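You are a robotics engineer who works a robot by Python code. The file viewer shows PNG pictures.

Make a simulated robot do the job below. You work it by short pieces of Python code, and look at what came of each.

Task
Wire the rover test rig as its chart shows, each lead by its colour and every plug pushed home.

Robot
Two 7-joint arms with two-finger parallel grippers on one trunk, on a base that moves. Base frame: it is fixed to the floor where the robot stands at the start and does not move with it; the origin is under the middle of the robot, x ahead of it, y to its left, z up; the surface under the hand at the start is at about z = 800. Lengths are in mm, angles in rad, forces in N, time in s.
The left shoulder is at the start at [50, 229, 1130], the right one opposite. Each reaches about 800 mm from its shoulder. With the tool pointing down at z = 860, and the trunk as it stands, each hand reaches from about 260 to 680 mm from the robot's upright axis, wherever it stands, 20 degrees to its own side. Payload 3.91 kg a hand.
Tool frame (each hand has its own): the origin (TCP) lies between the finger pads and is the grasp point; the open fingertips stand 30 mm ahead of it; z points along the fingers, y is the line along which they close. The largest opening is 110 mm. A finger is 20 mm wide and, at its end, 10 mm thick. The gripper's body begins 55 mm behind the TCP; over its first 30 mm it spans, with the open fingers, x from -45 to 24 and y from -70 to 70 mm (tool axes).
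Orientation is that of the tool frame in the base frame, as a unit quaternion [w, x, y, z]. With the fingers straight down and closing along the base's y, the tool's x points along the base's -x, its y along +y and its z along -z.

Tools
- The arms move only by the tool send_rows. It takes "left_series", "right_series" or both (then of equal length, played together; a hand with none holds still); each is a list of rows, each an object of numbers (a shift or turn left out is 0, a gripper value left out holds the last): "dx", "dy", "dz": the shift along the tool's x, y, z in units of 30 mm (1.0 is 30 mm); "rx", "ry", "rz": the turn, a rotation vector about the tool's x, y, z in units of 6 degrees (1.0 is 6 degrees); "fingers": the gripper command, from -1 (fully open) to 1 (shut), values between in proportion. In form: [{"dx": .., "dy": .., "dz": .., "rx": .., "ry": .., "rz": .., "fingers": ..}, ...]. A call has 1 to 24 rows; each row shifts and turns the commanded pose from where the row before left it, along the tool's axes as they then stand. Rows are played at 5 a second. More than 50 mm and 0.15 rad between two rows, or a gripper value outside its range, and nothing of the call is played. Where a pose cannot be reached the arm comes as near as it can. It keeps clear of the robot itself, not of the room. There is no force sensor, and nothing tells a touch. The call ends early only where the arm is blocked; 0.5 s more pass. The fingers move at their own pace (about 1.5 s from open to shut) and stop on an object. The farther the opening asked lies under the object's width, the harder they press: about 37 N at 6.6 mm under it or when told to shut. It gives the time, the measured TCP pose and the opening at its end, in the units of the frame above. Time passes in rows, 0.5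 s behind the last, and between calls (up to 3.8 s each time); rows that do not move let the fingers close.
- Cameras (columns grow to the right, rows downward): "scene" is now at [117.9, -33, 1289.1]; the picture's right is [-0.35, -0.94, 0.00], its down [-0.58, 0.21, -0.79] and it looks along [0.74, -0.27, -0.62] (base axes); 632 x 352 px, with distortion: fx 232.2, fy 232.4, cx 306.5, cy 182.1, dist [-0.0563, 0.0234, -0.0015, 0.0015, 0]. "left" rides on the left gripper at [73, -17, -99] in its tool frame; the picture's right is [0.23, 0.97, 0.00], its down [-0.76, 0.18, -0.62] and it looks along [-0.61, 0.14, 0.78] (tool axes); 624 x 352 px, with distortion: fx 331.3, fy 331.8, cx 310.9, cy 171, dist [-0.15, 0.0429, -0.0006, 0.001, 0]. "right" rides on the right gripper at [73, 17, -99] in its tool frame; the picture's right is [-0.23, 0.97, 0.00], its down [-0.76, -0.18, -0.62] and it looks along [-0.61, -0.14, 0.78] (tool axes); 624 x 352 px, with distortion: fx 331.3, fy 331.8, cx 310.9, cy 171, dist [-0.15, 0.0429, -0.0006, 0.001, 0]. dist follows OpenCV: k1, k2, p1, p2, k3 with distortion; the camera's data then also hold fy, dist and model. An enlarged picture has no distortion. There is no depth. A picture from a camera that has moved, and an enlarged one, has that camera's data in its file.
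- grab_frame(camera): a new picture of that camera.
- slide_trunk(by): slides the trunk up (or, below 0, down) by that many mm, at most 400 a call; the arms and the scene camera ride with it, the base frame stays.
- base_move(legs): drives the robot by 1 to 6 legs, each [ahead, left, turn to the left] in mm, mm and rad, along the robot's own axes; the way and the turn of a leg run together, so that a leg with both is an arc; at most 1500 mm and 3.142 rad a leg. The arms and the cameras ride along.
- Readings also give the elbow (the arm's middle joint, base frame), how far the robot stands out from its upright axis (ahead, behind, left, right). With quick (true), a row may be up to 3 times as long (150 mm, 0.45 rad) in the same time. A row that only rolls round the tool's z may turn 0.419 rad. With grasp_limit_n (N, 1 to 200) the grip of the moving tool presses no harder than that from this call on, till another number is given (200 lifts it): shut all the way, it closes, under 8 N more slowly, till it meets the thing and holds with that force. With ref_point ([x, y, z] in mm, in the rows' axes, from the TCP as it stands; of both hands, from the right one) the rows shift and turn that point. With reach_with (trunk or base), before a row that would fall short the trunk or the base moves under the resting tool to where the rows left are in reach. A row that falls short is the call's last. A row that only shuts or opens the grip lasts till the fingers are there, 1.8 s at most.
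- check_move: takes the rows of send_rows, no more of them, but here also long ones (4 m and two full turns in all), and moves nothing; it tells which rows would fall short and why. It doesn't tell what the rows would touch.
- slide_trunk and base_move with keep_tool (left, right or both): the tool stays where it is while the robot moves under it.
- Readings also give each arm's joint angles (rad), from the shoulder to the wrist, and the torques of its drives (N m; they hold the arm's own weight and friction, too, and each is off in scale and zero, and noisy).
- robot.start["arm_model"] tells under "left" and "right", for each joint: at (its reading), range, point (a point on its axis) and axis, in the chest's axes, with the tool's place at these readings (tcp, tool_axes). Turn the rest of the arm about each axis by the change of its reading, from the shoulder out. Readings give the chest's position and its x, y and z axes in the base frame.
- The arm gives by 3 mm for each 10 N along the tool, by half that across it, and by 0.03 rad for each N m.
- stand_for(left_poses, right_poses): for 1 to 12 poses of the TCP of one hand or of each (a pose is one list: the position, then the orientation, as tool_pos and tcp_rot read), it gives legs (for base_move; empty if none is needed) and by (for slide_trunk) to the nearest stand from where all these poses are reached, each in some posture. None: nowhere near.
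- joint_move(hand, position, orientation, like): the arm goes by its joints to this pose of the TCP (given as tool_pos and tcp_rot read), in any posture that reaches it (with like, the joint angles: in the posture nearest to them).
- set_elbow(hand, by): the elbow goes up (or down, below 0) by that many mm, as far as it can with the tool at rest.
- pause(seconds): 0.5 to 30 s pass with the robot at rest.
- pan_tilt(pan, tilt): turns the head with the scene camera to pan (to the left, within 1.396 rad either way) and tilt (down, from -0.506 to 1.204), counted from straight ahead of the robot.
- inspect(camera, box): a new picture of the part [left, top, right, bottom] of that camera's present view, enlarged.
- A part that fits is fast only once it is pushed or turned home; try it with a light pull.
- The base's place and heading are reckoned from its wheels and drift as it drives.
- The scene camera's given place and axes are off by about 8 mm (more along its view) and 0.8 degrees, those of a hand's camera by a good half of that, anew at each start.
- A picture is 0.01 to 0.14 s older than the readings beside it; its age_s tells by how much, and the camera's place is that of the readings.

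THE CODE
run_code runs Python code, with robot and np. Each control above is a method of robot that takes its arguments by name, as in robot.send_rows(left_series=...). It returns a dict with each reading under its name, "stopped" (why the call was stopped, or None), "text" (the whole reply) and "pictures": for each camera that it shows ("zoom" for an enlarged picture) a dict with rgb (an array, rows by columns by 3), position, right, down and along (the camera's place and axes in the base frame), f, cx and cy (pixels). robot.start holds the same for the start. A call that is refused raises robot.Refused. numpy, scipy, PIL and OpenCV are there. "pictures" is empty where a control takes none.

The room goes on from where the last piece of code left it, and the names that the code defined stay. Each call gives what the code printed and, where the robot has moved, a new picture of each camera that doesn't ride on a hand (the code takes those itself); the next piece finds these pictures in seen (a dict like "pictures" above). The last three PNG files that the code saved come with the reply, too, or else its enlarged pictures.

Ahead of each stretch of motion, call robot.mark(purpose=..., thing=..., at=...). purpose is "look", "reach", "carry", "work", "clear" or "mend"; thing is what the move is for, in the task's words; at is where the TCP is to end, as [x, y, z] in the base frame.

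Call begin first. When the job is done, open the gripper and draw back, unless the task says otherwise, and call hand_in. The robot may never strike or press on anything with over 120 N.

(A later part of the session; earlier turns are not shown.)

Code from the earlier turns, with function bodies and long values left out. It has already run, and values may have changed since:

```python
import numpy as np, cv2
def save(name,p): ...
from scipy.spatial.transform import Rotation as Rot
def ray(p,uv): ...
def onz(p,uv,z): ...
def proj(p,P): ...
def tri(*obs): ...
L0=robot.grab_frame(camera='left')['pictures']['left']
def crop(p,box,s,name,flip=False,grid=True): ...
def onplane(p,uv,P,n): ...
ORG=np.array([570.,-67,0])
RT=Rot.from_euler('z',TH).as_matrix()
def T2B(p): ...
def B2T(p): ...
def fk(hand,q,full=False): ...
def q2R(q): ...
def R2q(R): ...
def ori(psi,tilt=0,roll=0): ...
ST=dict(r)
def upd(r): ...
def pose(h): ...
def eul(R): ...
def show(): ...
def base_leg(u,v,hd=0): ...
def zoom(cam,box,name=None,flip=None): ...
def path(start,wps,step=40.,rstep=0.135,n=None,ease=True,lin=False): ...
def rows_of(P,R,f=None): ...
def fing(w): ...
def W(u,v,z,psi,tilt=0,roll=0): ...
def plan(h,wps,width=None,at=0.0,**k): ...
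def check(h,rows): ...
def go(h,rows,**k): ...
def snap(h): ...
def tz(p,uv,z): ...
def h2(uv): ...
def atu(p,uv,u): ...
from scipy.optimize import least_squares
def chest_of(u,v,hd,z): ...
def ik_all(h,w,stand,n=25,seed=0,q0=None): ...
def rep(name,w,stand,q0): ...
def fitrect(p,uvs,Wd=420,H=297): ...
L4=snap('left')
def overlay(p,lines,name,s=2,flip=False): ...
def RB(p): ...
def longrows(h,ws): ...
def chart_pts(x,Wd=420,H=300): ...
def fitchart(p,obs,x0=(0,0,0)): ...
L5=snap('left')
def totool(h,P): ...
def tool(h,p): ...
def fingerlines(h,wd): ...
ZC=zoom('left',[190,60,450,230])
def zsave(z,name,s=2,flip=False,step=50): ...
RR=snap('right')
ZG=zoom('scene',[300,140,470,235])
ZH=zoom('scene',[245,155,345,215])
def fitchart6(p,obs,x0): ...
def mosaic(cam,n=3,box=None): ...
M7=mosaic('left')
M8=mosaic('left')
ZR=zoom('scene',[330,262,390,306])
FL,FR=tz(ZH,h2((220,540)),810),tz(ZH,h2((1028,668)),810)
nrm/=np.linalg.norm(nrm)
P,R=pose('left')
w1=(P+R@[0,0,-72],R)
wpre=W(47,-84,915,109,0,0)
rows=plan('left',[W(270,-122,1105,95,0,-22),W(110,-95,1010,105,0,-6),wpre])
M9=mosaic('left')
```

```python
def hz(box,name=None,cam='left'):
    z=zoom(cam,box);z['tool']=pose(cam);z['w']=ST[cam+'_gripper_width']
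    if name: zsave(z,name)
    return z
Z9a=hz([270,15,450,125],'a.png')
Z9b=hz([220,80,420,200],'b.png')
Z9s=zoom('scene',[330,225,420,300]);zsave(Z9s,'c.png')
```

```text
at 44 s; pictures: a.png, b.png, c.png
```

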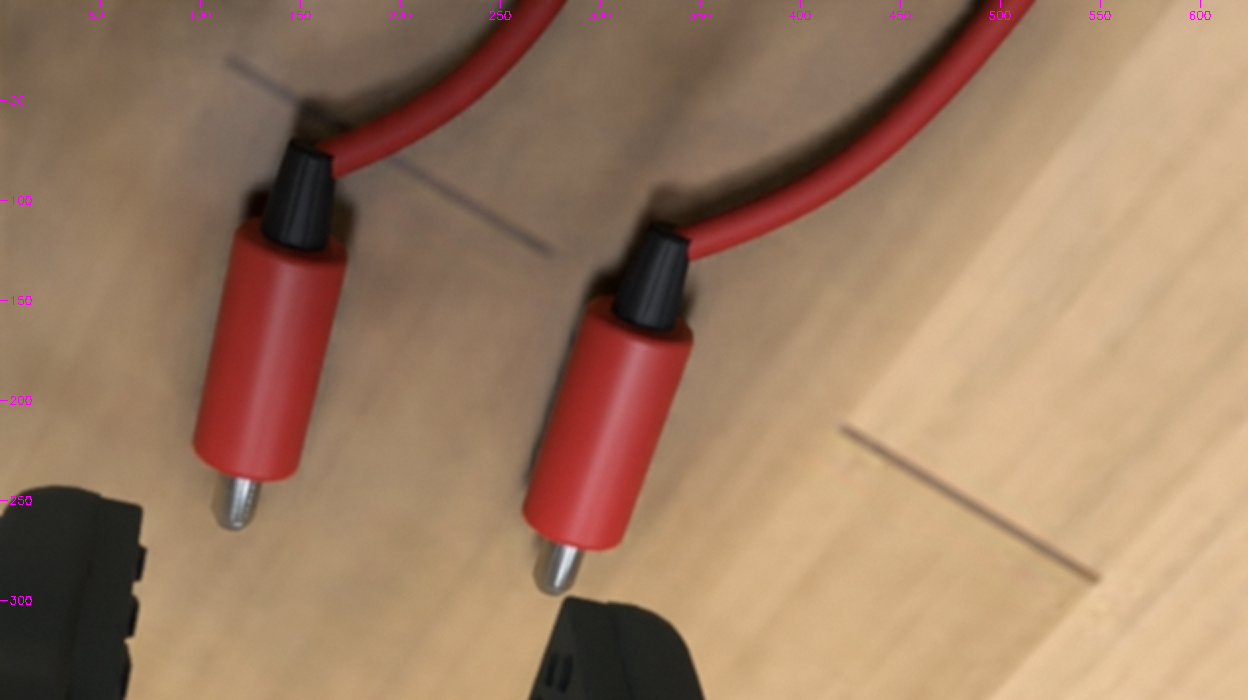

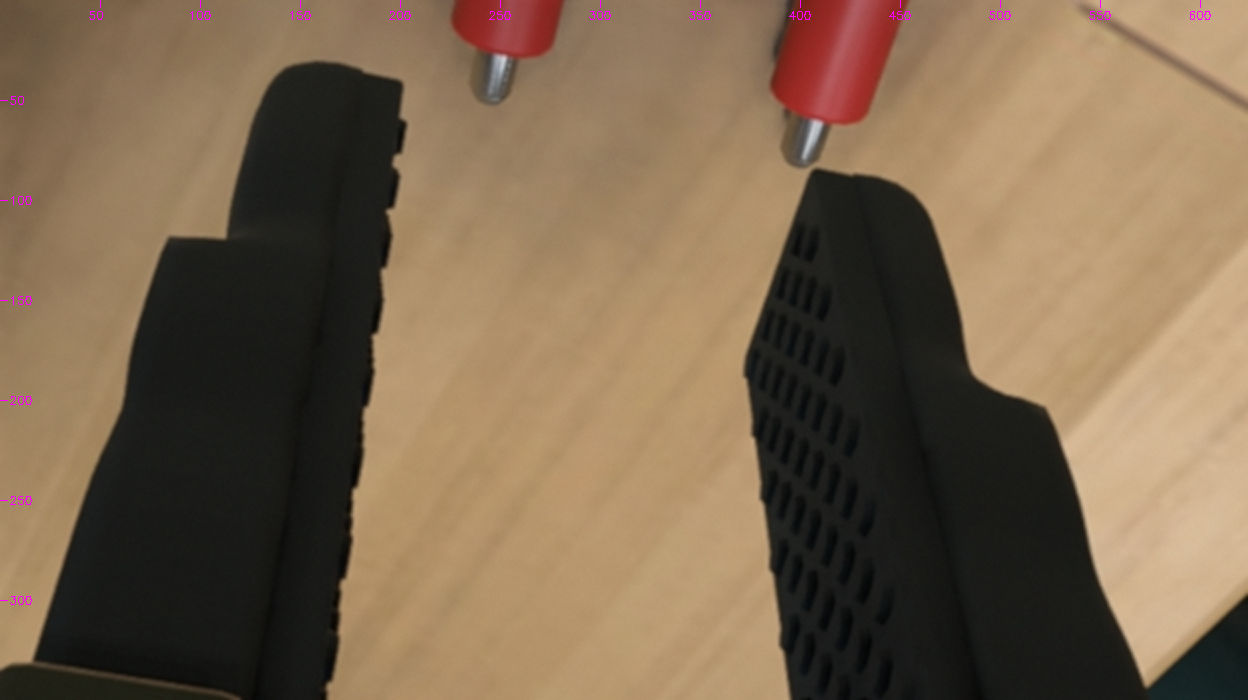

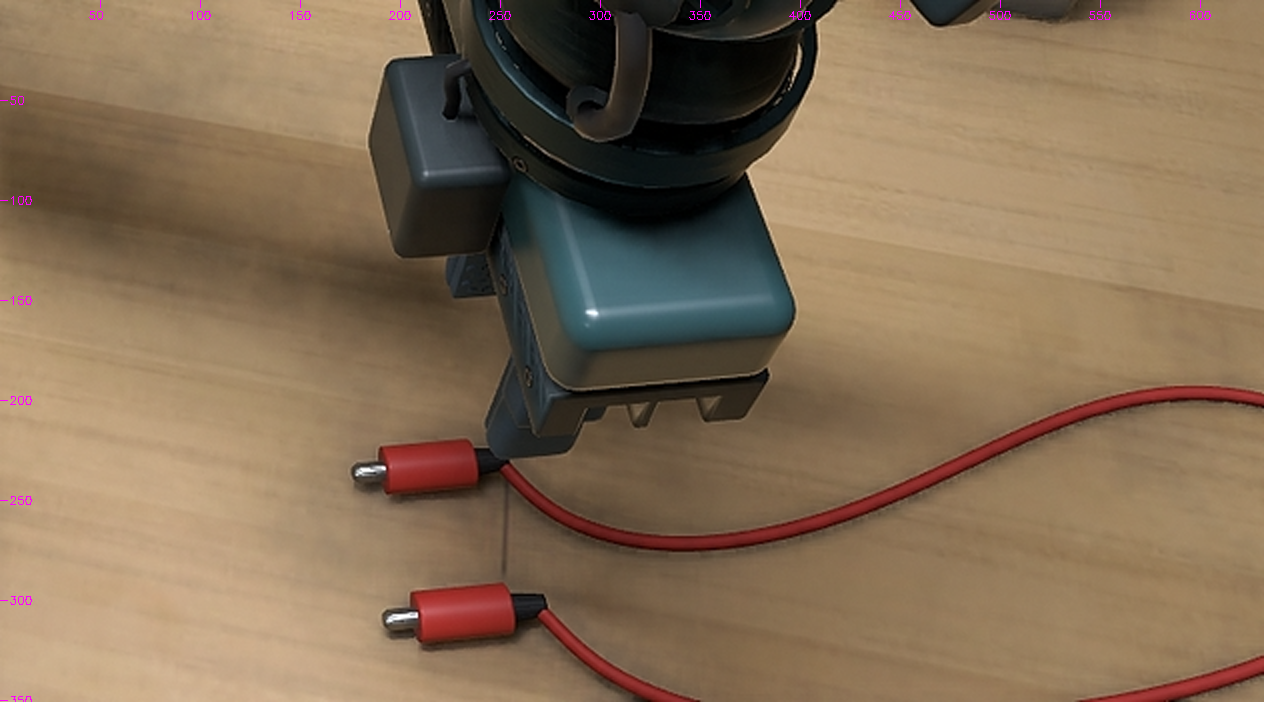

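```python
ZS=zoom('scene',[180,145,260,205]);zsave(ZS,'a.png')
ZS2=zoom('scene',[330,280,400,330]);zsave(ZS2,'b.png')
OBS=[]  # (camera, stop, stand, picture, point, uv, sigma px)
def ob(cam,stop,stand,p,d,half=True,sig=0.6):
    for k,uv in d.items(): OBS.append((cam,stop,stand,p,k,np.array(h2(uv) if half else uv,float),sig))
FOBS=[] # finger corners in the left camera: picture, tool point, uv
CN=np.array([73,-17,-99.])
def camtool(p):
    P,R=p['tool'];q=dict(p);q['position']=R.T@(p['position']-P)
    for k in('right','down','along'): q[k]=R.T@p[k]
    return q
CT=camtool(Z9b);print({k:np.round(CT[k],4).tolist() for k in('position','right','down','along')})
def intool(p):
    q=dict(p)
    for k in('position','right','down','along'): q[k]=CT[k]
    return q
def fob(p,w,uvs,sig=0.6):
    for tp,uv in zip([(10,-w/2,30),(10,w/2,30),(-10,w/2,30)],uvs):
        if uv is not None: FOBS.append((intool(p),np.array(tp),np.array(h2(uv)),sig))
fob(Z9b,31.5,[(402,81),(815,168),(745,366)],1.0)
fob(ZC,56.1,[(360,122),(853,229),(800,358)],1.0)
fob(L4,110.5,[(390,152),(862,250),(828,303)],0.7)
for p,tp,uv,s in FOBS: print(tp,np.round(proj(p,tp)-uv,1))
ob('left','9',3,Z9a,dict(m1a=(228,60),m1b=(552,253),m2a=(842,428),m2b=(1097,579),r1t=(233,513),r2t=(555,578),r1e=(314,148),r2e=(669,232)),sig=1.2)
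ob('scene','s8',3,ZR,dict(m1a=(657,161),m1b=(649,400),m2a=(638,674),r1t=(410,233),r2t=(461,480),r1e=(653,208),r2e=(717,453)),sig=1.2)
ob('left','7',3,M7,dict(sRL=(1535,111),sER=(1478,259),sCR=(1276,485),m3=(1594,402)),False,1.2)
ob('left','8',3,M8,dict(sRL=(1592,152),sER=(1514,332),sCR=(1265,587),m3=(1660,511)),False,1.2)
ob('scene','s7',3,ZG,dict(sRL=(700,531),sER=(567,537),sCR=(250,461),m3=(467,676)),sig=0.8)
ob('scene','s7',3,ZH,dict(sCR=(1089,562),sGR=(32,436),T=(310,246),b1e=(28,32),A=(274,468),B=(412,490),C=(551,512),X=(765,545),Y=(928,571)),sig=1.0)
ob('left','4',3,L4,dict(sGR=(549,237),T=(600,155),b1e=(340,122)),sig=0.7)
ob('left','5',3,L5,dict(T=(1057,147)),sig=0.7)
ob('right','r',3,RR,dict(sER=(1103,124),m3=(1128,31)),sig=0.7)
```

```text
{'position': [70.6195, -17.139, -99.2987], 'right': [0.2268, 0.9739, -0.0002], 'down': [-0.7616, 0.1772, -0.6234], 'along': [-0.6071, 0.1417, 0.7819]}
[ 10.  -15.8  30. ] [-1. -8.]
[10.  15.8 30. ] [-1.5 -7.2]
[-10.   15.8  30. ] [-3.7  1.7]
[ 10.  -28.1  30. ] [-4.8 -6.8]
[10.  28.1 30. ] [ 4.2 -5.3]
[-10.   28.1  30. ] [1.  3.6]
[ 10.  -55.2  30. ] [-6.6 -4.4]
[10.  55.2 30. ] [ 4.1 -1. ]
[-10.   55.2  30. ] [3.4 6.7]
at 44 s; pictures: a.png, b.png
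```

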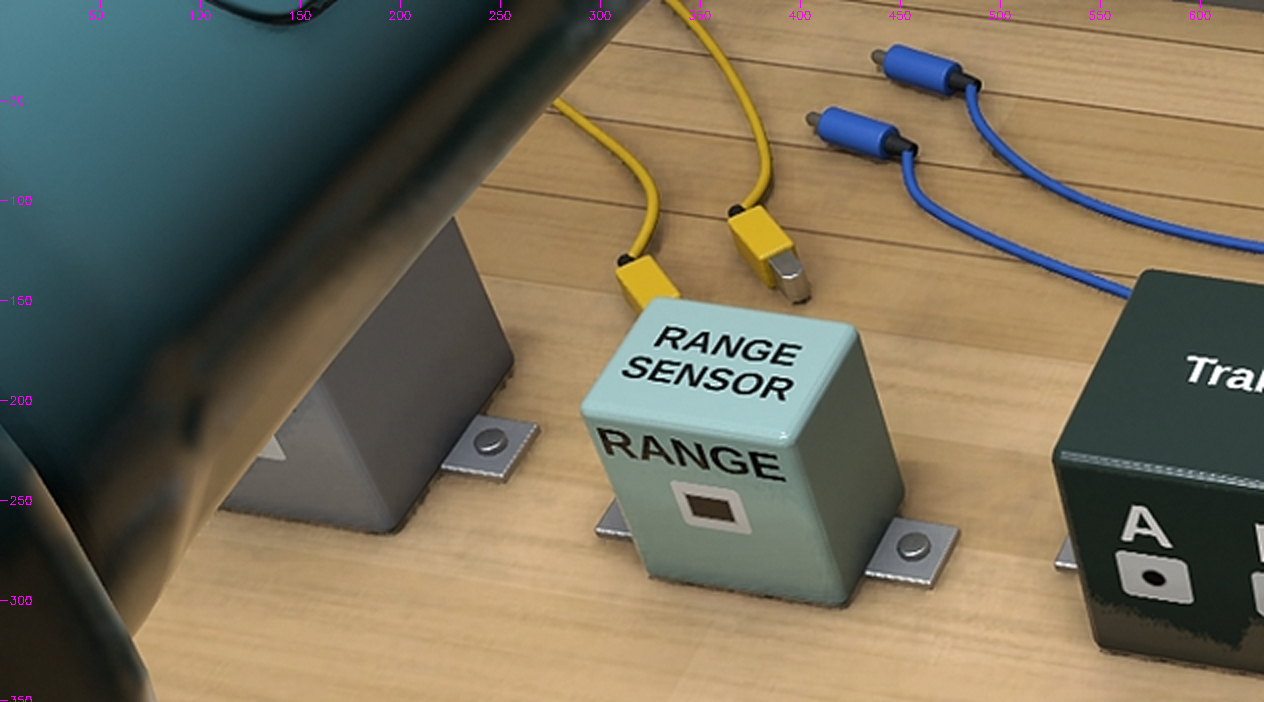

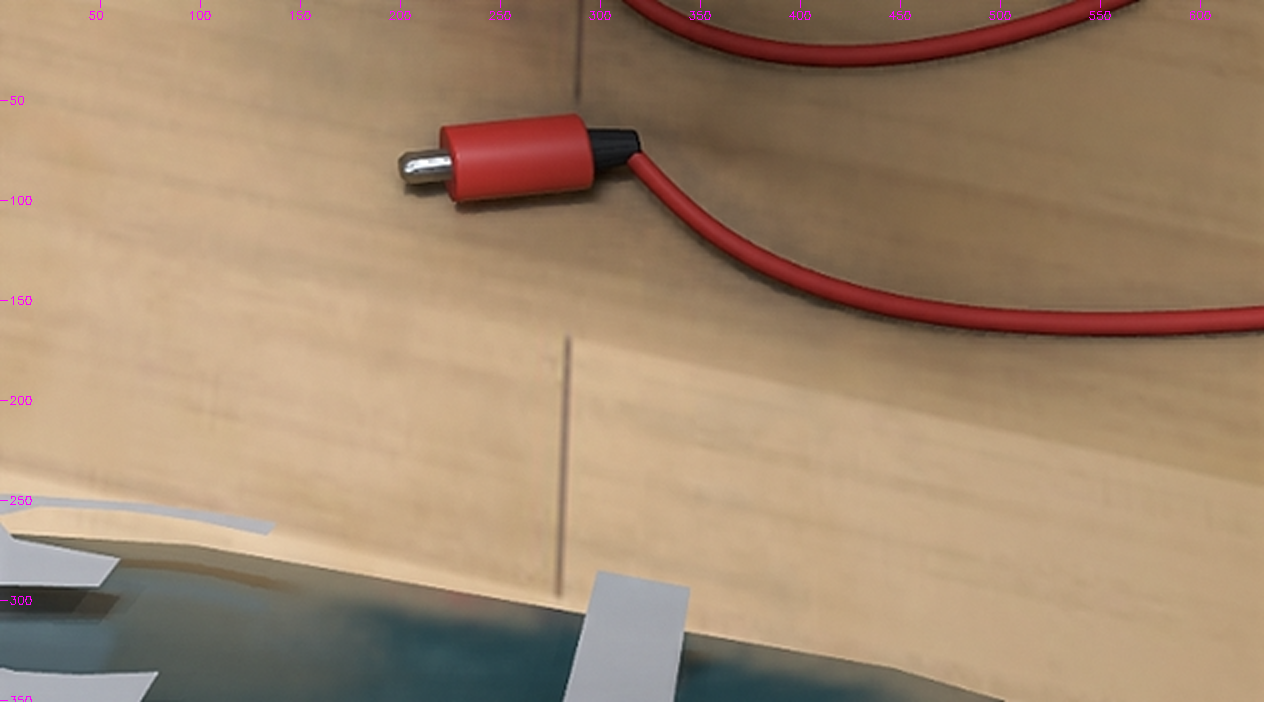

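```python
np.set_printoptions(precision=2)
for nm,p in dict(M7=M7,M8=M8,M9=M9,Z9a=Z9a,Z9b=Z9b).items():
    c=camtool(p);print(nm,c['position'],np.round(c['right'],4).tolist(),np.round(c['along'],4).tolist(),p['position'])
print(robot.grab_frame(camera='left').keys())
c=camtool(dict(L0,tool=(np.array(robot.start['left_tool_pos']),q2R(robot.start['left_tcp_rot']))));print(c['position'],np.round(c['right'],4).tolist(),np.round(c['along'],4).tolist())
print(ST['left_tool_pos'],ST['left_tcp_rot'])
P,R=fk('left',ST['left_joint angles']);print(np.array(ST['chest position'])+np.array(ST['chest axes']).T@P,ST['chest axes'])
print(Z9b['f'],Z9b['cx'],Z9b['cy'],ZC['f'],ZC['cx'],ZC['cy'])
```

```text
M7 [ 73.45 -17.27 -98.35] [0.2279, 0.9736, -0.0009] [-0.6068, 0.1427, 0.7819] [ 847.6 -382.3 1236. ]
M8 [ 73.49 -17.04 -98.93] [0.2267, 0.974, -0.002] [-0.605, 0.1425, 0.7834] [ 846.7 -383.  1138.5]
M9 [ 70.62 -17.14 -99.3 ] [0.2268, 0.9739, -0.0002] [-0.6071, 0.1417, 0.7819] [ 603.9 -233.  1014.4]
Z9a [ 70.62 -17.14 -99.3 ] [0.2268, 0.9739, -0.0002] [-0.6071, 0.1417, 0.7819] [ 603.9 -233.  1014.4]
Z9b [ 70.62 -17.14 -99.3 ] [0.2268, 0.9739, -0.0002] [-0.6071, 0.1417, 0.7819] [ 603.9 -233.  1014.4]
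dict_keys(['stopped', 'text', 'taken', 'pictures'])
[ 72.9 -16.3 -98.2] [0.228, 0.9737, 0.0002] [-0.6062, 0.1417, 0.7826]
[586.2, -162.1, 915.4] [0.001, 0.707, -0.707, -0.003]
[ 585.56 -161.1   914.22] [[0.7697, -0.6384, 0.0], [0.6384, 0.7697, -0.0001], [0.0, 0.0001, 1.0]]
944.8 284.8 266.1 657.7 292.7 229.4
at 44 s; pictures: none, as the robot has not moved
```

```python
r=robot.check_move(left_series=[dict(dz=0.1)]);print(r.keys())
r=upd(robot.pause(seconds=0.5));show();print(ST['left_tool_pos'],ST['left_tcp_rot'])
p=snap('left');p['tool']=pose('left');c=camtool(p);print(p['position'],c['position'],np.round(c['right'],4).tolist(),np.round(c['along'],4).tolist())
Z9c=hz([270,15,450,125]);print(Z9c['position'])
g=lambda z:cv2.cvtColor(z['rgb'],cv2.COLOR_RGB2GRAY).astype(np.float32)
print(cv2.phaseCorrelate(g(Z9a)[:240,:400],g(Z9c)[:240,:400]))
```

```text
dict_keys(['stopped', 'text', 'every row is in reach', 'pictures'])
left T [ 46.13 -84.71 915.4 ] psi,tilt,roll [108.97   0.16   0.32] w 31.5 elbow [ 102.36  174.75 1249.3 ] q [1.53, 0.44, -2.07, 1.88, -1.78, 1.09, 0.62]
right T [ -92.72 -444.35 1294.  ] psi,tilt,roll [-20.77  -0.11  -0.04] w 109.9 elbow [-384.77 -508.98 1455.3 ] q [-0.29, 2.22, 0.66, 1.87, -0.89, 1.63, -2.51]
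base [-334.8   -28.24] -0.363 chest z 1267.2 t 44.9 stopped None out [460.0, 295.0, 412.0, 542.0]
[586.1, -162.1, 915.4] [0.001, 0.707, -0.707, -0.003]
[ 603.9 -233.  1014.4] [ 70.62 -17.24 -99.3 ] [0.2273, 0.9738, 0.0001] [-0.6072, 0.1418, 0.7818]
[ 603.9 -233.  1014.4]
((0.0859570869725701, -0.10716676471187725), 1.0075670682589213)
at 45 s; pictures: scene, 125_zoom.png
```

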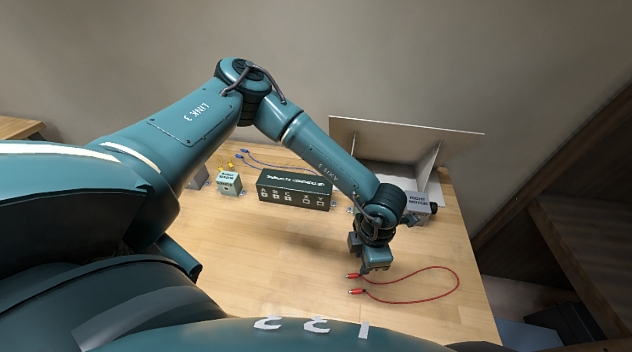

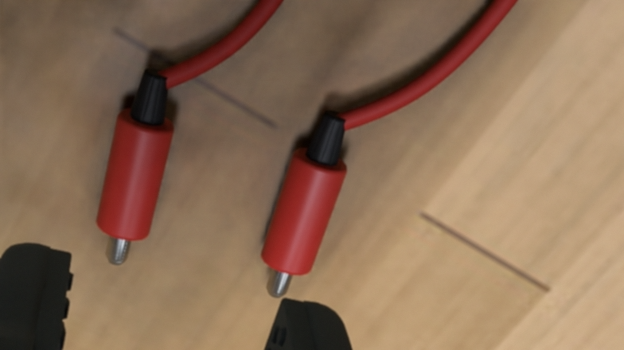

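```python
def orth(M):
    U,_,V=np.linalg.svd(M);return U@V
def axes(p): return np.array([p['right'],p['down'],p['along']],float).T
RC0=orth(np.array([[0.2273,0.9738,-0.0005],np.cross([-0.6063,0.1422,0.7824],[0.2273,0.9738,-0.0005]),[-0.6063,0.1422,0.7824]]).T)
L4['tool']=W(243,179.2,1152.6,130.6,-12.2,-15.0);L5['tool']=W(183.3,222.1,1129,-88.6,0.2,-29.5);ZC['tool']=L5['tool']
def toolR(p): return orth(p['tool'][1]+orth(axes(p))@RC0.T)
def setcam(p,pos,A):
    q=dict(p);q['position']=pos;q['right'],q['down'],q['along']=A.T;return q
rv=lambda v:Rot.from_rotvec(v).as_matrix()
CAL=dict(left=np.zeros(6),scene=np.zeros(6),right=np.zeros(6))
def fix(p,cam='left',c=None,intool=False):
    c=CAL[cam] if c is None else c
    if cam=='left':
        P,R=(np.zeros(3),np.eye(3)) if intool else (p['tool'][0],toolR(p))
        return setcam(p,P+R@(CN+RC0@c[:3]),R@RC0@rv(c[3:]/1000))
    A=orth(axes(p));return setcam(p,p['position']+A@c[:3],A@rv(c[3:]/1000))
def norm_uv(p,uv):
    o,d=ray(setcam(p,np.zeros(3),np.eye(3)),uv);return d[:2]/d[2]
ZOFF=dict(m1a=0,m1b=0,m2a=0,m2b=0,m3=0)   # height above the table where known
GROUPS=[('sRL','sER','sCR','sGR','sLR'),('A','B','C','X','Y','G','E','RM','LM'),('r1t','r2t','r1e','r2e','b1e','b2e')]
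PTS={}
def bundle(world=3,verbose=True):
    names=sorted({o[4] for o in OBS});stops=sorted({(o[0],o[1]) for o in OBS});stands=sorted({o[2] for o in OBS}-{world})
    N=[norm_uv(o[3],o[5]) for o in OBS];NF=[norm_uv(f[0],f[2]) for f in FOBS]
    base=[(fix(o[3],o[0],np.zeros(6))) for o in OBS];BP=[b['position'] for b in base];BA=[axes(b) for b in base]
    X0=[]
    for k in names:
        if k in PTS: X0.append(PTS[k]);continue
        o=[i for i,o in enumerate(OBS) if o[4]==k][0];X0.append(onz(base[o],OBS[o][5],820))
    x0=np.r_[CAL['left'],CAL['scene'],CAL['right'],805,0,0,0,np.zeros(len(stops)*6),np.zeros(len(stands)*3),np.ravel(X0)]
    i1=22;i2=i1+6*len(stops);i3=i2+3*len(stands);ci=dict(left=0,scene=6,right=12)
    si=[stops.index((o[0],o[1])) for o in OBS];ni=[names.index(o[4]) for o in OBS]
    def res(x,det=False):
        X=x[i3:].reshape(-1,3);S=x[i1:i2].reshape(-1,6);D=x[i2:i3].reshape(-1,3);out=[];rr=[]
        RS=Rot.from_rotvec(S[:,3:]/1000).as_matrix();RCm={c:rv(x[i+3:i+6]/1000) for c,i in ci.items()}
        for j,o in enumerate(OBS):
            P=X[ni[j]]
            if o[2]!=world:
                d=D[stands.index(o[2])];a=d[2]/1000;q=P-ORG;P=ORG+np.array([np.cos(a)*q[0]-np.sin(a)*q[1]+d[0],np.sin(a)*q[0]+np.cos(a)*q[1]+d[1],q[2]])
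            c=x[ci[o[0]]:ci[o[0]]+3]+S[si[j],:3]
            q=(RCm[o[0]]@RS[si[j]]).T@(BA[j].T@(P-BP[j])-c)
            e=(q[:2]/q[2]-N[j])*o[3]['f'];out.append(e/o[6]);rr.append((o[0],o[1],o[4],np.round(e,1).tolist()))
        for f,n_ in zip(FOBS,NF):
            tp=f[1]+np.array([np.sign(f[1][0])*x[19],np.sign(f[1][1])*x[20],x[21]])
            q=RCm['left'].T@(RC0.T@(tp-CN)-x[:3]);e=(q[:2]/q[2]-n_)*f[0]['f'];out.append(e/np.hypot(f[3],0.15*f[0]['f']/145));rr.append(('finger',f[1].tolist(),np.round(e,1).tolist()))
        if det: return rr
        out+=[x[0:6]/[3,3,5,6,6,6],x[6:12]/[6,6,10,10,10,10],x[12:18]/[3,3,5,6,6,6],x[19:22]/[1.5,.4,.3]]
        for (c,_),s in zip(stops,S): out.append(s/([.35]*3+[1.2]*3 if c=='left' else [1.]*3+[1.5]*3))
        out.append((D/[15,15,20]).ravel())
        for k,z in ZOFF.items():
            if k in names: out.append([(X[names.index(k),2]-x[18]-z)/0.2])
        for gp in GROUPS:
            zz=np.array([X[names.index(k),2] for k in gp if k in names])
            if len(zz): out.append((zz-zz.mean())/0.25)
        ctl=[names.index(k) for k in 'ABCXY' if k in names]
        if len(ctl)==5:
            dd=X[ctl[0]]-X[ctl[4]];nn=np.array([dd[1],-dd[0],0])/np.linalg.norm(dd[:2]);out.append([(X[i]-X[ctl[0]])@nn/0.1 for i in ctl[1:4]])
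        out.append((X-np.array(X0)).ravel()/300)
        return np.concatenate(out)
    s=least_squares(res,x0,loss='soft_l1',f_scale=2.,x_scale='jac')
    x=s.x;sd=np.sqrt(np.diag(np.linalg.pinv(s.jac.T@s.jac)))
    for c,i in ci.items(): CAL[c]=x[i:i+6]
    for k,P in zip(names,x[i3:].reshape(-1,3)): PTS[k]=P
    global ZTAB,STD;ZTAB=x[18];STD=dict(zip(stands,x[i2:i3].reshape(-1,3)))
    print('cost',round(s.cost,1),'table z',round(x[18],2),'+-',round(sd[18],2),'finger',x[19:22],'stands',STD)
    for c,i in ci.items(): print(c,x[i:i+6],'+-',sd[i:i+6])
    if verbose:
        for k,d in zip(names,sd[i3:].reshape(-1,3)): print(k,B2T(PTS[k]),'+-',d)
    for q in res(x,True):
        if np.abs(q[-1]).max()>2.0: print('   big',q)
ob('scene','s9',3,ZS,dict(sLR=(490,440),sGR=(914,545),G=(712,508),A=(1154,577),b1e=(911,150),b2e=(974,83)),sig=0.9)
ob('scene','s9',3,ZS2,dict(m1b=(578,98),m2a=(568,338),m2b=(559,596),r2t=(415,167),r2e=(637,146)),sig=1.2)
ob('left','9',3,M9,dict(G=(31,851)),False,1.5)
ob('left','4',3,L4,dict(sLR=(415,321),b2e=(316,73)),sig=0.7)
bundle()
```

```text
cost 37.2 table z 799.74 +- 1.38 finger [-0.3   1.02  0.  ] stands {}
left [ -2.43   1.35  -8.78 -12.42   6.73   6.22] +- [0.36 0.55 0.88 2.91 2.11 2.19]
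scene [  2.62   0.41   5.18  -5.64 -10.41  -0.92] +- [2.78 3.31 1.7  4.18 3.63 2.45]
right [-0.46 -0.31  1.08 -1.81  0.3  -3.45] +- [2.75 2.65 4.11 4.74 4.33 5.15]
A [233.38 241.05 835.17] +- [1.79 0.92 1.93]
B [235.01 200.55 835.15] +- [1.72 0.95 1.92]
C [236.64 160.33 835.15] +- [1.65 0.9  1.92]
G [227.4  376.61 835.16] +- [1.98 1.39 1.89]
T [276.55 239.87 882.15] +- [0.78 0.65 1.75]
X [239.1   99.66 835.17] +- [1.61 0.86 1.92]
Y [240.93  54.38 835.16] +- [1.61 0.87 1.93]
b1e [422.48 410.71 806.47] +- [1.87 1.33 1.42]
b2e [461.73 404.04 806.47] +- [1.89 1.37 1.42]
m1a [ 66.09 -98.92 799.72] +- [0.49 0.63 1.39]
m1b [  24.85 -100.6   799.8 ] +- [0.56 0.63 1.39]
m2a [ -17.66 -102.23  799.74] +- [0.63 0.66 1.38]
m2b [ -59.17 -104.07  799.73] +- [0.78 0.71 1.38]
m3 [191.87 -92.44 799.73] +- [0.82 0.71 1.38]
r1e [ 54.65 -97.83 806.44] +- [0.49 0.63 1.42]
r1t [ 40.54 -57.43 806.49] +- [0.52 0.72 1.4 ]
r2e [  16.82 -110.93  806.39] +- [0.56 0.62 1.41]
r2t [  2.56 -70.77 806.51] +- [0.57 0.7  1.39]
sCR [280.1   14.16 803.99] +- [0.81 0.71 1.45]
sER [ 270.08 -129.53  804.05] +- [0.73 0.66 1.46]
sGR [252.41 330.87 804.02] +- [1.24 1.11 1.46]
sLR [261.45 480.06 804.01] +- [1.67 1.61 1.46]
sRL [ 287.37 -186.83  804.09] +- [0.75 0.67 1.46]
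   big ('finger', [-10.0, 55.25, 30.0], [0.0, 4.2])
at 45 s; pictures: none, as the robot has not moved
```

```python
def plugpose(tipc,end,back=17+9.2-2.7,z=831.5):
    a,b=B2T(tipc),B2T(end);d=(a-b)[:2];d/=np.linalg.norm(d);g=a[:2]-d*back
    return g[0],g[1],z,np.degrees(np.arctan2(d[1],d[0]))
g=plugpose(PTS['r1t'],PTS['r1e']);print(g)
robot.mark(purpose='reach',thing='the red lead, first plug',at=T2B(g[:3]).tolist())
go('left',plan('left',[W(g[0],g[1],856,g[3])],step=30,width=28));show()
Z10=hz([240,40,440,160],'a.png')
M10=mosaic('left');save('m.png',M10)
for k in('r1t','r1e','r2t','r2e','m1a','m1b','m2a','m2b'): print(k,proj(fix(Z10),PTS[k])*2+.5)
```

```text
(np.float64(48.288618377939336), np.float64(-79.61238045547346), 831.5, np.float64(109.26074108972199))
left T [ 47.14 -77.8  855.6 ] psi,tilt,roll [108.96   0.24  -0.24] w 27.8 elbow [ 101.18  166.2  1210.9 ] q [1.41, 0.41, -2.12, 1.77, -1.89, 1.02, 0.62]
right T [ -92.82 -444.39 1293.9 ] psi,tilt,roll [-20.91  -0.11  -0.04] w 109.9 elbow [-384.77 -508.98 1455.3 ] q [-0.29, 2.22, 0.66, 1.87, -0.89, 1.63, -2.51]
base [-334.8   -28.24] -0.363 chest z 1267.2 t 46.0 stopped None out [460.0, 295.0, 404.0, 542.0]
r1t [412.15 549.27]
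r1e [516.57 135.92]
r2t [794.94 621.45]
r2e [954.51 235.35]
m1a [409.78  26.31]
m1b [798.75 252.19]
m2a [1141.04  451.62]
m2b [1431.88  618.55]
at 46 s; pictures: scene, a.png, m.png
```

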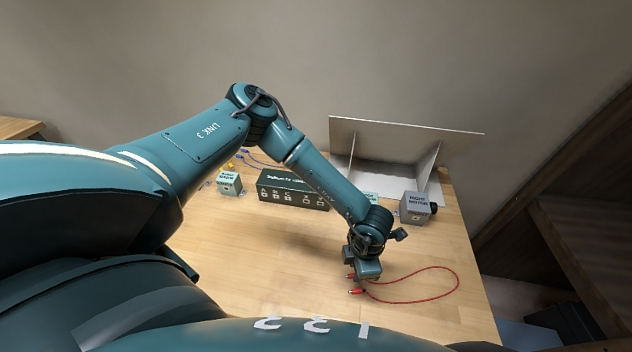

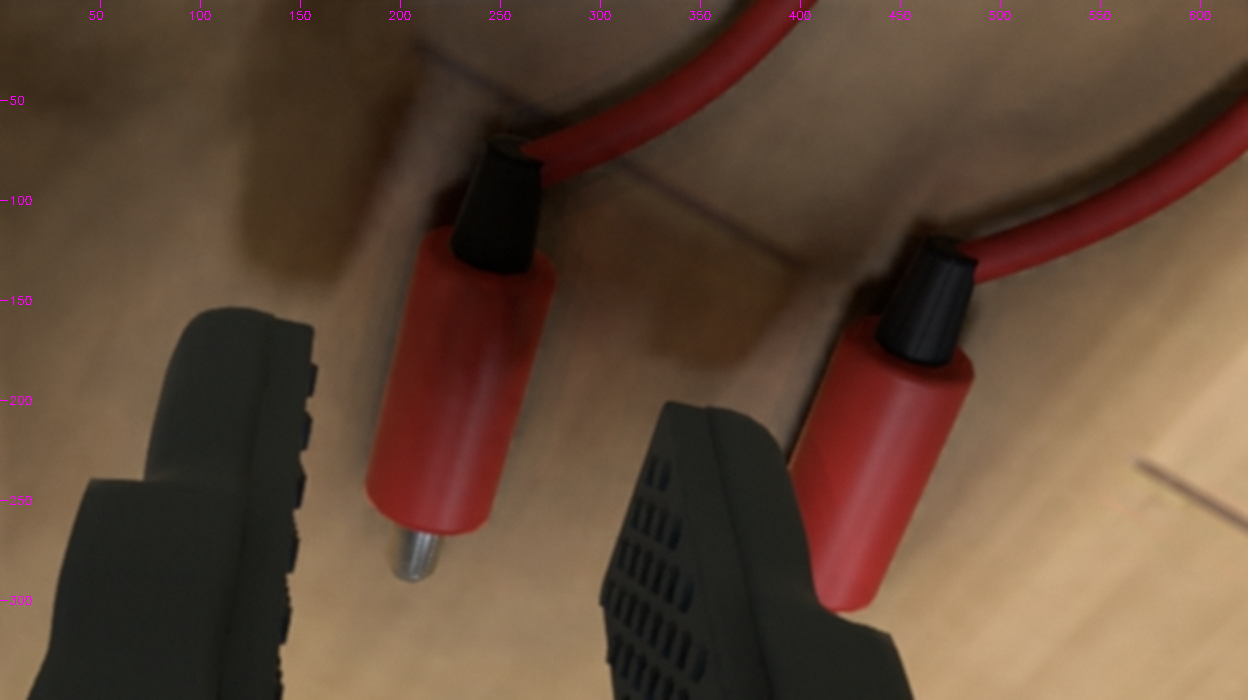

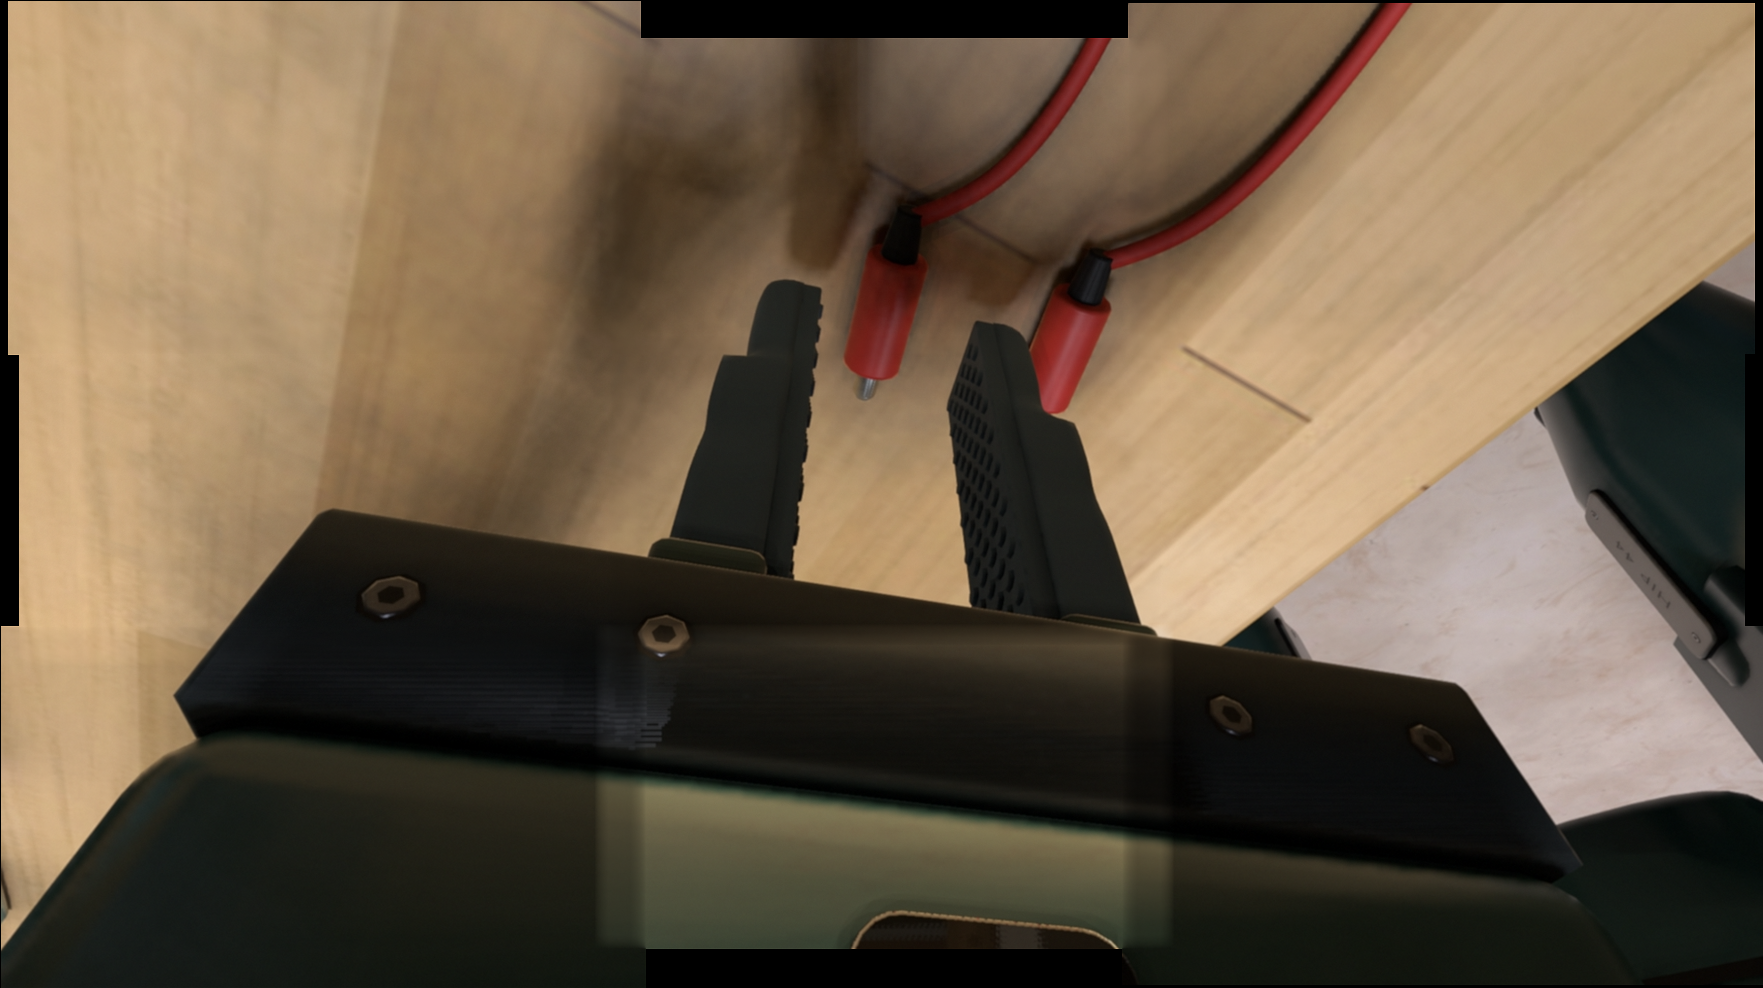

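```python
def toolP(p):
    R=toolR(p);return 0.5*(p['tool'][0]+p['position']-R@CN)
def fix(p,cam='left',c=None,intool=False):
    c=CAL[cam] if c is None else c
    if cam=='left':
        P,R=(np.zeros(3),np.eye(3)) if intool else (toolP(p),toolR(p))
        return setcam(p,P+R@(CN+RC0@c[:3]),R@RC0@rv(c[3:]/1000))
    A=orth(axes(p));return setcam(p,p['position']+A@c[:3],A@rv(c[3:]/1000))
import inspect as _i
print(camtool(Z10)['position'],B2T(Z10['position']-toolR(Z10)@CN),B2T(Z10['tool'][0]))
ob('left','10',3,Z10,dict(r1t=(414,561),r1e=(514,149),r2e=(953,248),m2a=(1137,462),m1b=(797,264)),sig=1.2)
ob('left','10',3,M10,dict(m2b=(1310,420)),False,1.0)
fob(Z10,28.0,[(313,327),(668,401),(601,601)],1.0)
_ls=least_squares
SIGSTOP=0.6
def bundle(world=3,verbose=True,only=None):
    names=sorted({o[4] for o in OBS});stops=sorted({(o[0],o[1]) for o in OBS});stands=sorted({o[2] for o in OBS}-{world})
    N=np.array([norm_uv(o[3],o[5]) for o in OBS]);NF=np.array([norm_uv(f[0],f[2]) for f in FOBS])
    base=[(fix(o[3],o[0],np.zeros(6))) for o in OBS];BP=np.array([b['position'] for b in base]);BA=np.array([axes(b) for b in base])
    X0=[]
    for k in names:
        if k in PTS: X0.append(PTS[k]);continue
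        o=[i for i,o in enumerate(OBS) if o[4]==k][0];X0.append(onz(base[o],OBS[o][5],820))
    X0=np.array(X0)
    x0=np.r_[CAL['left'],CAL['scene'],CAL['right'],800,0,0,0,np.zeros(len(stops)*6),np.zeros(len(stands)*3),X0.ravel()]
    i1=22;i2=i1+6*len(stops);i3=i2+3*len(stands);ci=dict(left=0,scene=6,right=12)
    si=np.array([stops.index((o[0],o[1])) for o in OBS]);ni=np.array([names.index(o[4]) for o in OBS]);cj=np.array([ci[o[0]]//6 for o in OBS])
    di=np.array([stands.index(o[2]) if o[2]!=world else len(stands) for o in OBS]);F=np.array([o[3]['f'] for o in OBS]);SG=np.array([o[6] for o in OBS])
    TP=np.array([f[1] for f in FOBS]);FF=np.array([f[0]['f'] for f in FOBS]);FS=np.hypot([f[3] for f in FOBS],0.15*FF/145)
    SS=np.array([[SIGSTOP]*3+[1.2]*3 if c=='left' else [1.]*3+[1.5]*3 for c,_ in stops])
    def res(x,det=False):
        X=x[i3:].reshape(-1,3);S=x[i1:i2].reshape(-1,6);D=np.vstack([x[i2:i3].reshape(-1,3),np.zeros(3)]);Cc=x[:18].reshape(3,6)
        RS=Rot.from_rotvec(S[:,3:]/1000).as_matrix();RCm=Rot.from_rotvec(Cc[:,3:]/1000).as_matrix()
        d=D[di];a=d[:,2]/1000;q=X[ni]-ORG
        P=ORG+np.c_[np.cos(a)*q[:,0]-np.sin(a)*q[:,1]+d[:,0],np.sin(a)*q[:,0]+np.cos(a)*q[:,1]+d[:,1],q[:,2]]
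        q=np.einsum('nji,nj->ni',BA,P-BP)-Cc[cj,:3]-S[si,:3];q=np.einsum('nji,nj->ni',RCm[cj]@RS[si],q)
        e=(q[:,:2]/q[:,2:]-N)*F[:,None]
        tp=TP+np.c_[np.sign(TP[:,0])*x[19],np.sign(TP[:,1])*x[20],np.full(len(TP),x[21])]
        q=((tp-CN)@RC0-x[:3])@RCm[0];ef=(q[:,:2]/q[:,2:]-NF)*FF[:,None]
        if det: return [(o[0],o[1],o[4],np.round(k,1).tolist()) for o,k in zip(OBS,e)]+[('finger',f[1].tolist(),np.round(k,1).tolist()) for f,k in zip(FOBS,ef)]
        out=[(e/SG[:,None]).ravel(),(ef/FS[:,None]).ravel(),x[0:6]/[3,3,6,7,7,7],x[6:12]/[6,6,10,10,10,10],x[12:18]/[3,3,6,7,7,7],x[19:22]/[1.5,.6,.3],(S/SS).ravel(),(D/[20,20,30]).ravel()]
        for k,z in ZOFF.items():
            if k in names: out.append([(X[names.index(k),2]-x[18]-z)/0.2])
        for gp in GROUPS:
            zz=np.array([X[names.index(k),2] for k in gp if k in names])
            if len(zz): out.append((zz-zz.mean())/0.25)
        ctl=[names.index(k) for k in 'ABCXY' if k in names]
        dd=X[ctl[0]]-X[ctl[4]];nn=np.array([dd[1],-dd[0],0])/np.linalg.norm(dd[:2]);out.append([(X[i]-X[ctl[0]])@nn/0.1 for i in ctl[1:4]])
        out.append((X-X0).ravel()/300)
        return np.concatenate(out)
    s=least_squares(res,x0,loss='soft_l1',f_scale=2.,x_scale='jac')
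    x=s.x;sd=np.sqrt(np.diag(np.linalg.pinv(s.jac.T@s.jac)))
    for c,i in ci.items(): CAL[c]=x[i:i+6]
    for k,P in zip(names,x[i3:].reshape(-1,3)): PTS[k]=P
    global ZTAB,STD,STOPC;ZTAB=x[18];STD=dict(zip(stands,x[i2:i3].reshape(-1,3)));STOPC=dict(zip(stops,x[i1:i2].reshape(-1,6)))
    print('cost',round(s.cost,1),'table z',round(x[18],2),'+-',round(sd[18],2),'finger',x[19:22],'stands',STD)
    for c,i in list(ci.items())[:2]: print(c,x[i:i+6],'+-',sd[i:i+6])
    if verbose:
        for k,d in zip(names,sd[i3:].reshape(-1,3)):
            if only is None or k in only: print(k,B2T(PTS[k]),'+-',d)
    for q in res(x,True):
        if np.abs(q[-1]).max()>2.5: print('   big',q)
def besttool(p,stop):
    s=STOPC[('left',stop)];R=toolR(p);return toolP(p)+R@RC0@s[:3],R@RC0@rv(s[3:]/1000)@RC0.T
bundle(only=['r1t','r1e','r2t','r2e','B','C'])
Pb,Rb_=besttool(Z10,'10');print(B2T(Pb),eul(Rb_),[Rb_.T@(PTS[k]-Pb) for k in('r1t','r1e')])
print(B2T(besttool(Z9a,'9')[0]))
```

```text
[ 72.38 -16.52 -98.84] [ 46.5  -77.24 855.52] [ 47.14 -77.8  855.6 ]
cost 38.3 table z 800.04 +- 1.24 finger [-0.12  0.97 -0.01] stands {}
left [ -2.41   0.93  -8.79 -14.17   6.48   7.64] +- [0.37 0.54 0.84 2.94 2.2  2.26]
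scene [ 0.59  0.89  5.67 -5.1  -8.21 -0.59] +- [2.77 3.3  1.75 4.19 3.61 2.46]
B [234.55 200.46 835.81] +- [1.74 0.99 1.89]
C [236.16 160.34 835.81] +- [1.67 0.93 1.89]
r1e [ 54.23 -96.81 806.79] +- [0.47 0.61 1.28]
r1t [ 39.96 -56.48 806.88] +- [0.5  0.72 1.26]
r2e [  16.33 -109.87  806.75] +- [0.56 0.61 1.26]
r2t [  2.15 -69.71 806.87] +- [0.58 0.7  1.26]
   big ('finger', [-10.0, 55.25, 30.0], [-0.2, 4.6])
   big ('finger', [-10.0, 14.0, 30.0], [1.0, -3.0])
[ 47.07 -77.58 855.55] [108.97   0.31  -0.29] [array([-22.  ,   0.11,  48.79]), array([20.77, -0.27, 48.65])]
[ 45.86 -83.5  915.54]
at 46 s; pictures: none, as the robot has not moved
```

```python
CMD={'left':(Pb.copy(),ori(109.1,0.1,-0.1))}
def mv(wps,width=None,at=0.0,pre=None,post=None,h='left',chk=False,kw={},**k):
    P,R,t,s=path(CMD[h],wps,**k);N=len(P)-1
    f=[fing(width) if i>=at*N else None for i in range(N)] if width is not None else None
    rows=(pre or [])+rows_of(P,R,f)+(post or [])
    if chk:
        txt=robot.check_move(**{h+'_series':rows[:24]})['text'];print(len(rows),txt)
        if chk=='only' or 'every row' not in txt: return None
    r=go(h,rows,**kw)
    CMD[h]=pose(h) if r['stopped'] else (P[-1],R[-1])
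    return r
def st(h='left'):
    P,R=pose(h);print(h,'T',B2T(P),eul(R),'err',RT.T@(P-CMD[h][0]),'w',ST[h+'_gripper_width'],'elbow',B2T(ST[h+'_elbow']).round(),'q',[round(x,2) for x in ST[h+'_joint angles']],'t',ST['time'],ST['stopped'])
def rel(d,h='left'): P,R=CMD[h];return (P+R@np.array(d,float),R)
def relT(d,h='left'): P,R=CMD[h];return (P+RT@np.array(d,float),R)
w=rel([1,0,23.8])
robot.mark(purpose='reach',thing='the red lead, first plug',at=w[0].tolist())
mv([w],step=15,post=[dict(fingers=1.0)]);st()
Z11=hz([240,60,400,180],'a.png')
```

```text
left T [ 47.75 -78.65 831.3 ] [108.88  -0.4   -0.08] err [ 0.33 -0.18 -0.45] w 11.4 elbow [  93.  164. 1196.] q [1.35, 0.39, -2.13, 1.71, -1.92, 0.98, 0.61] t 47.9 None
at 48 s; pictures: scene, a.png
```

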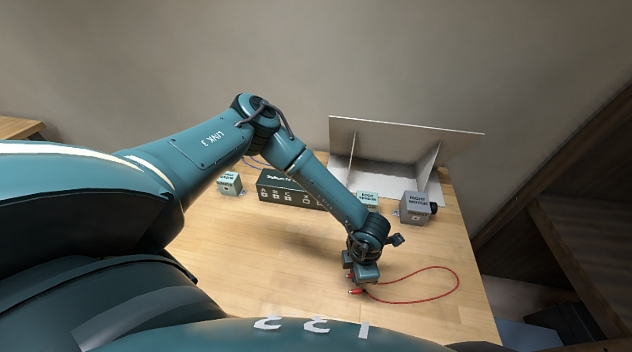

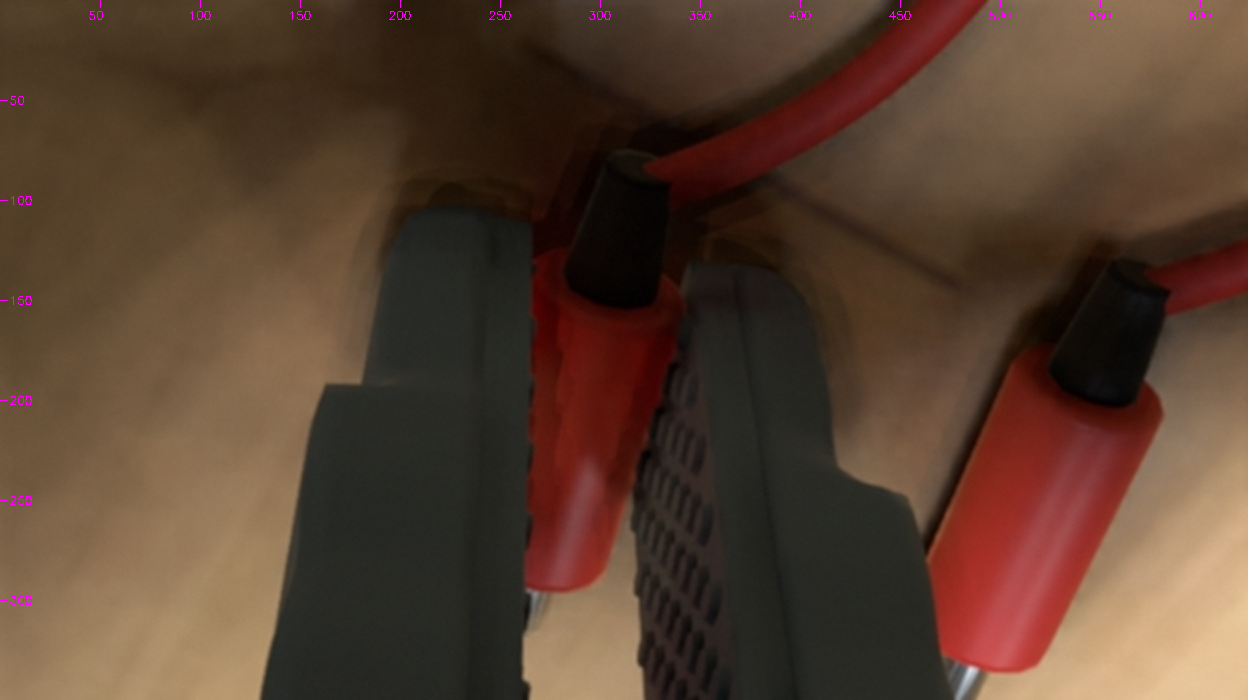

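```python
GZ=831.5;PSI=2.3
B=B2T(PTS['B'])
w=W(B[0]-50,B[1]-13,868,PSI)
robot.mark(purpose='carry',thing='the red lead, first plug, to controller socket B',at=T2B([B[0]-17,B[1],860]).tolist())
mv([W(52,-70,865,105),W(110,70,895,52),w],chk=True);st()
M12=mosaic('left');save('m.png',M12)
Z12=hz([200,90,400,230],'a.png')
```

```text
16 every row is in reach
left T [185.89 187.38 869.1 ] [ 2.64 -0.02  0.11] err [ 1.34 -0.08  1.1 ] w 11.4 elbow [  33.  367. 1246.] q [1.47, 1.11, -2.15, 1.64, -1.68, 0.91, -2.15] t 51.6 None
at 52 s; pictures: scene, m.png, a.png
```

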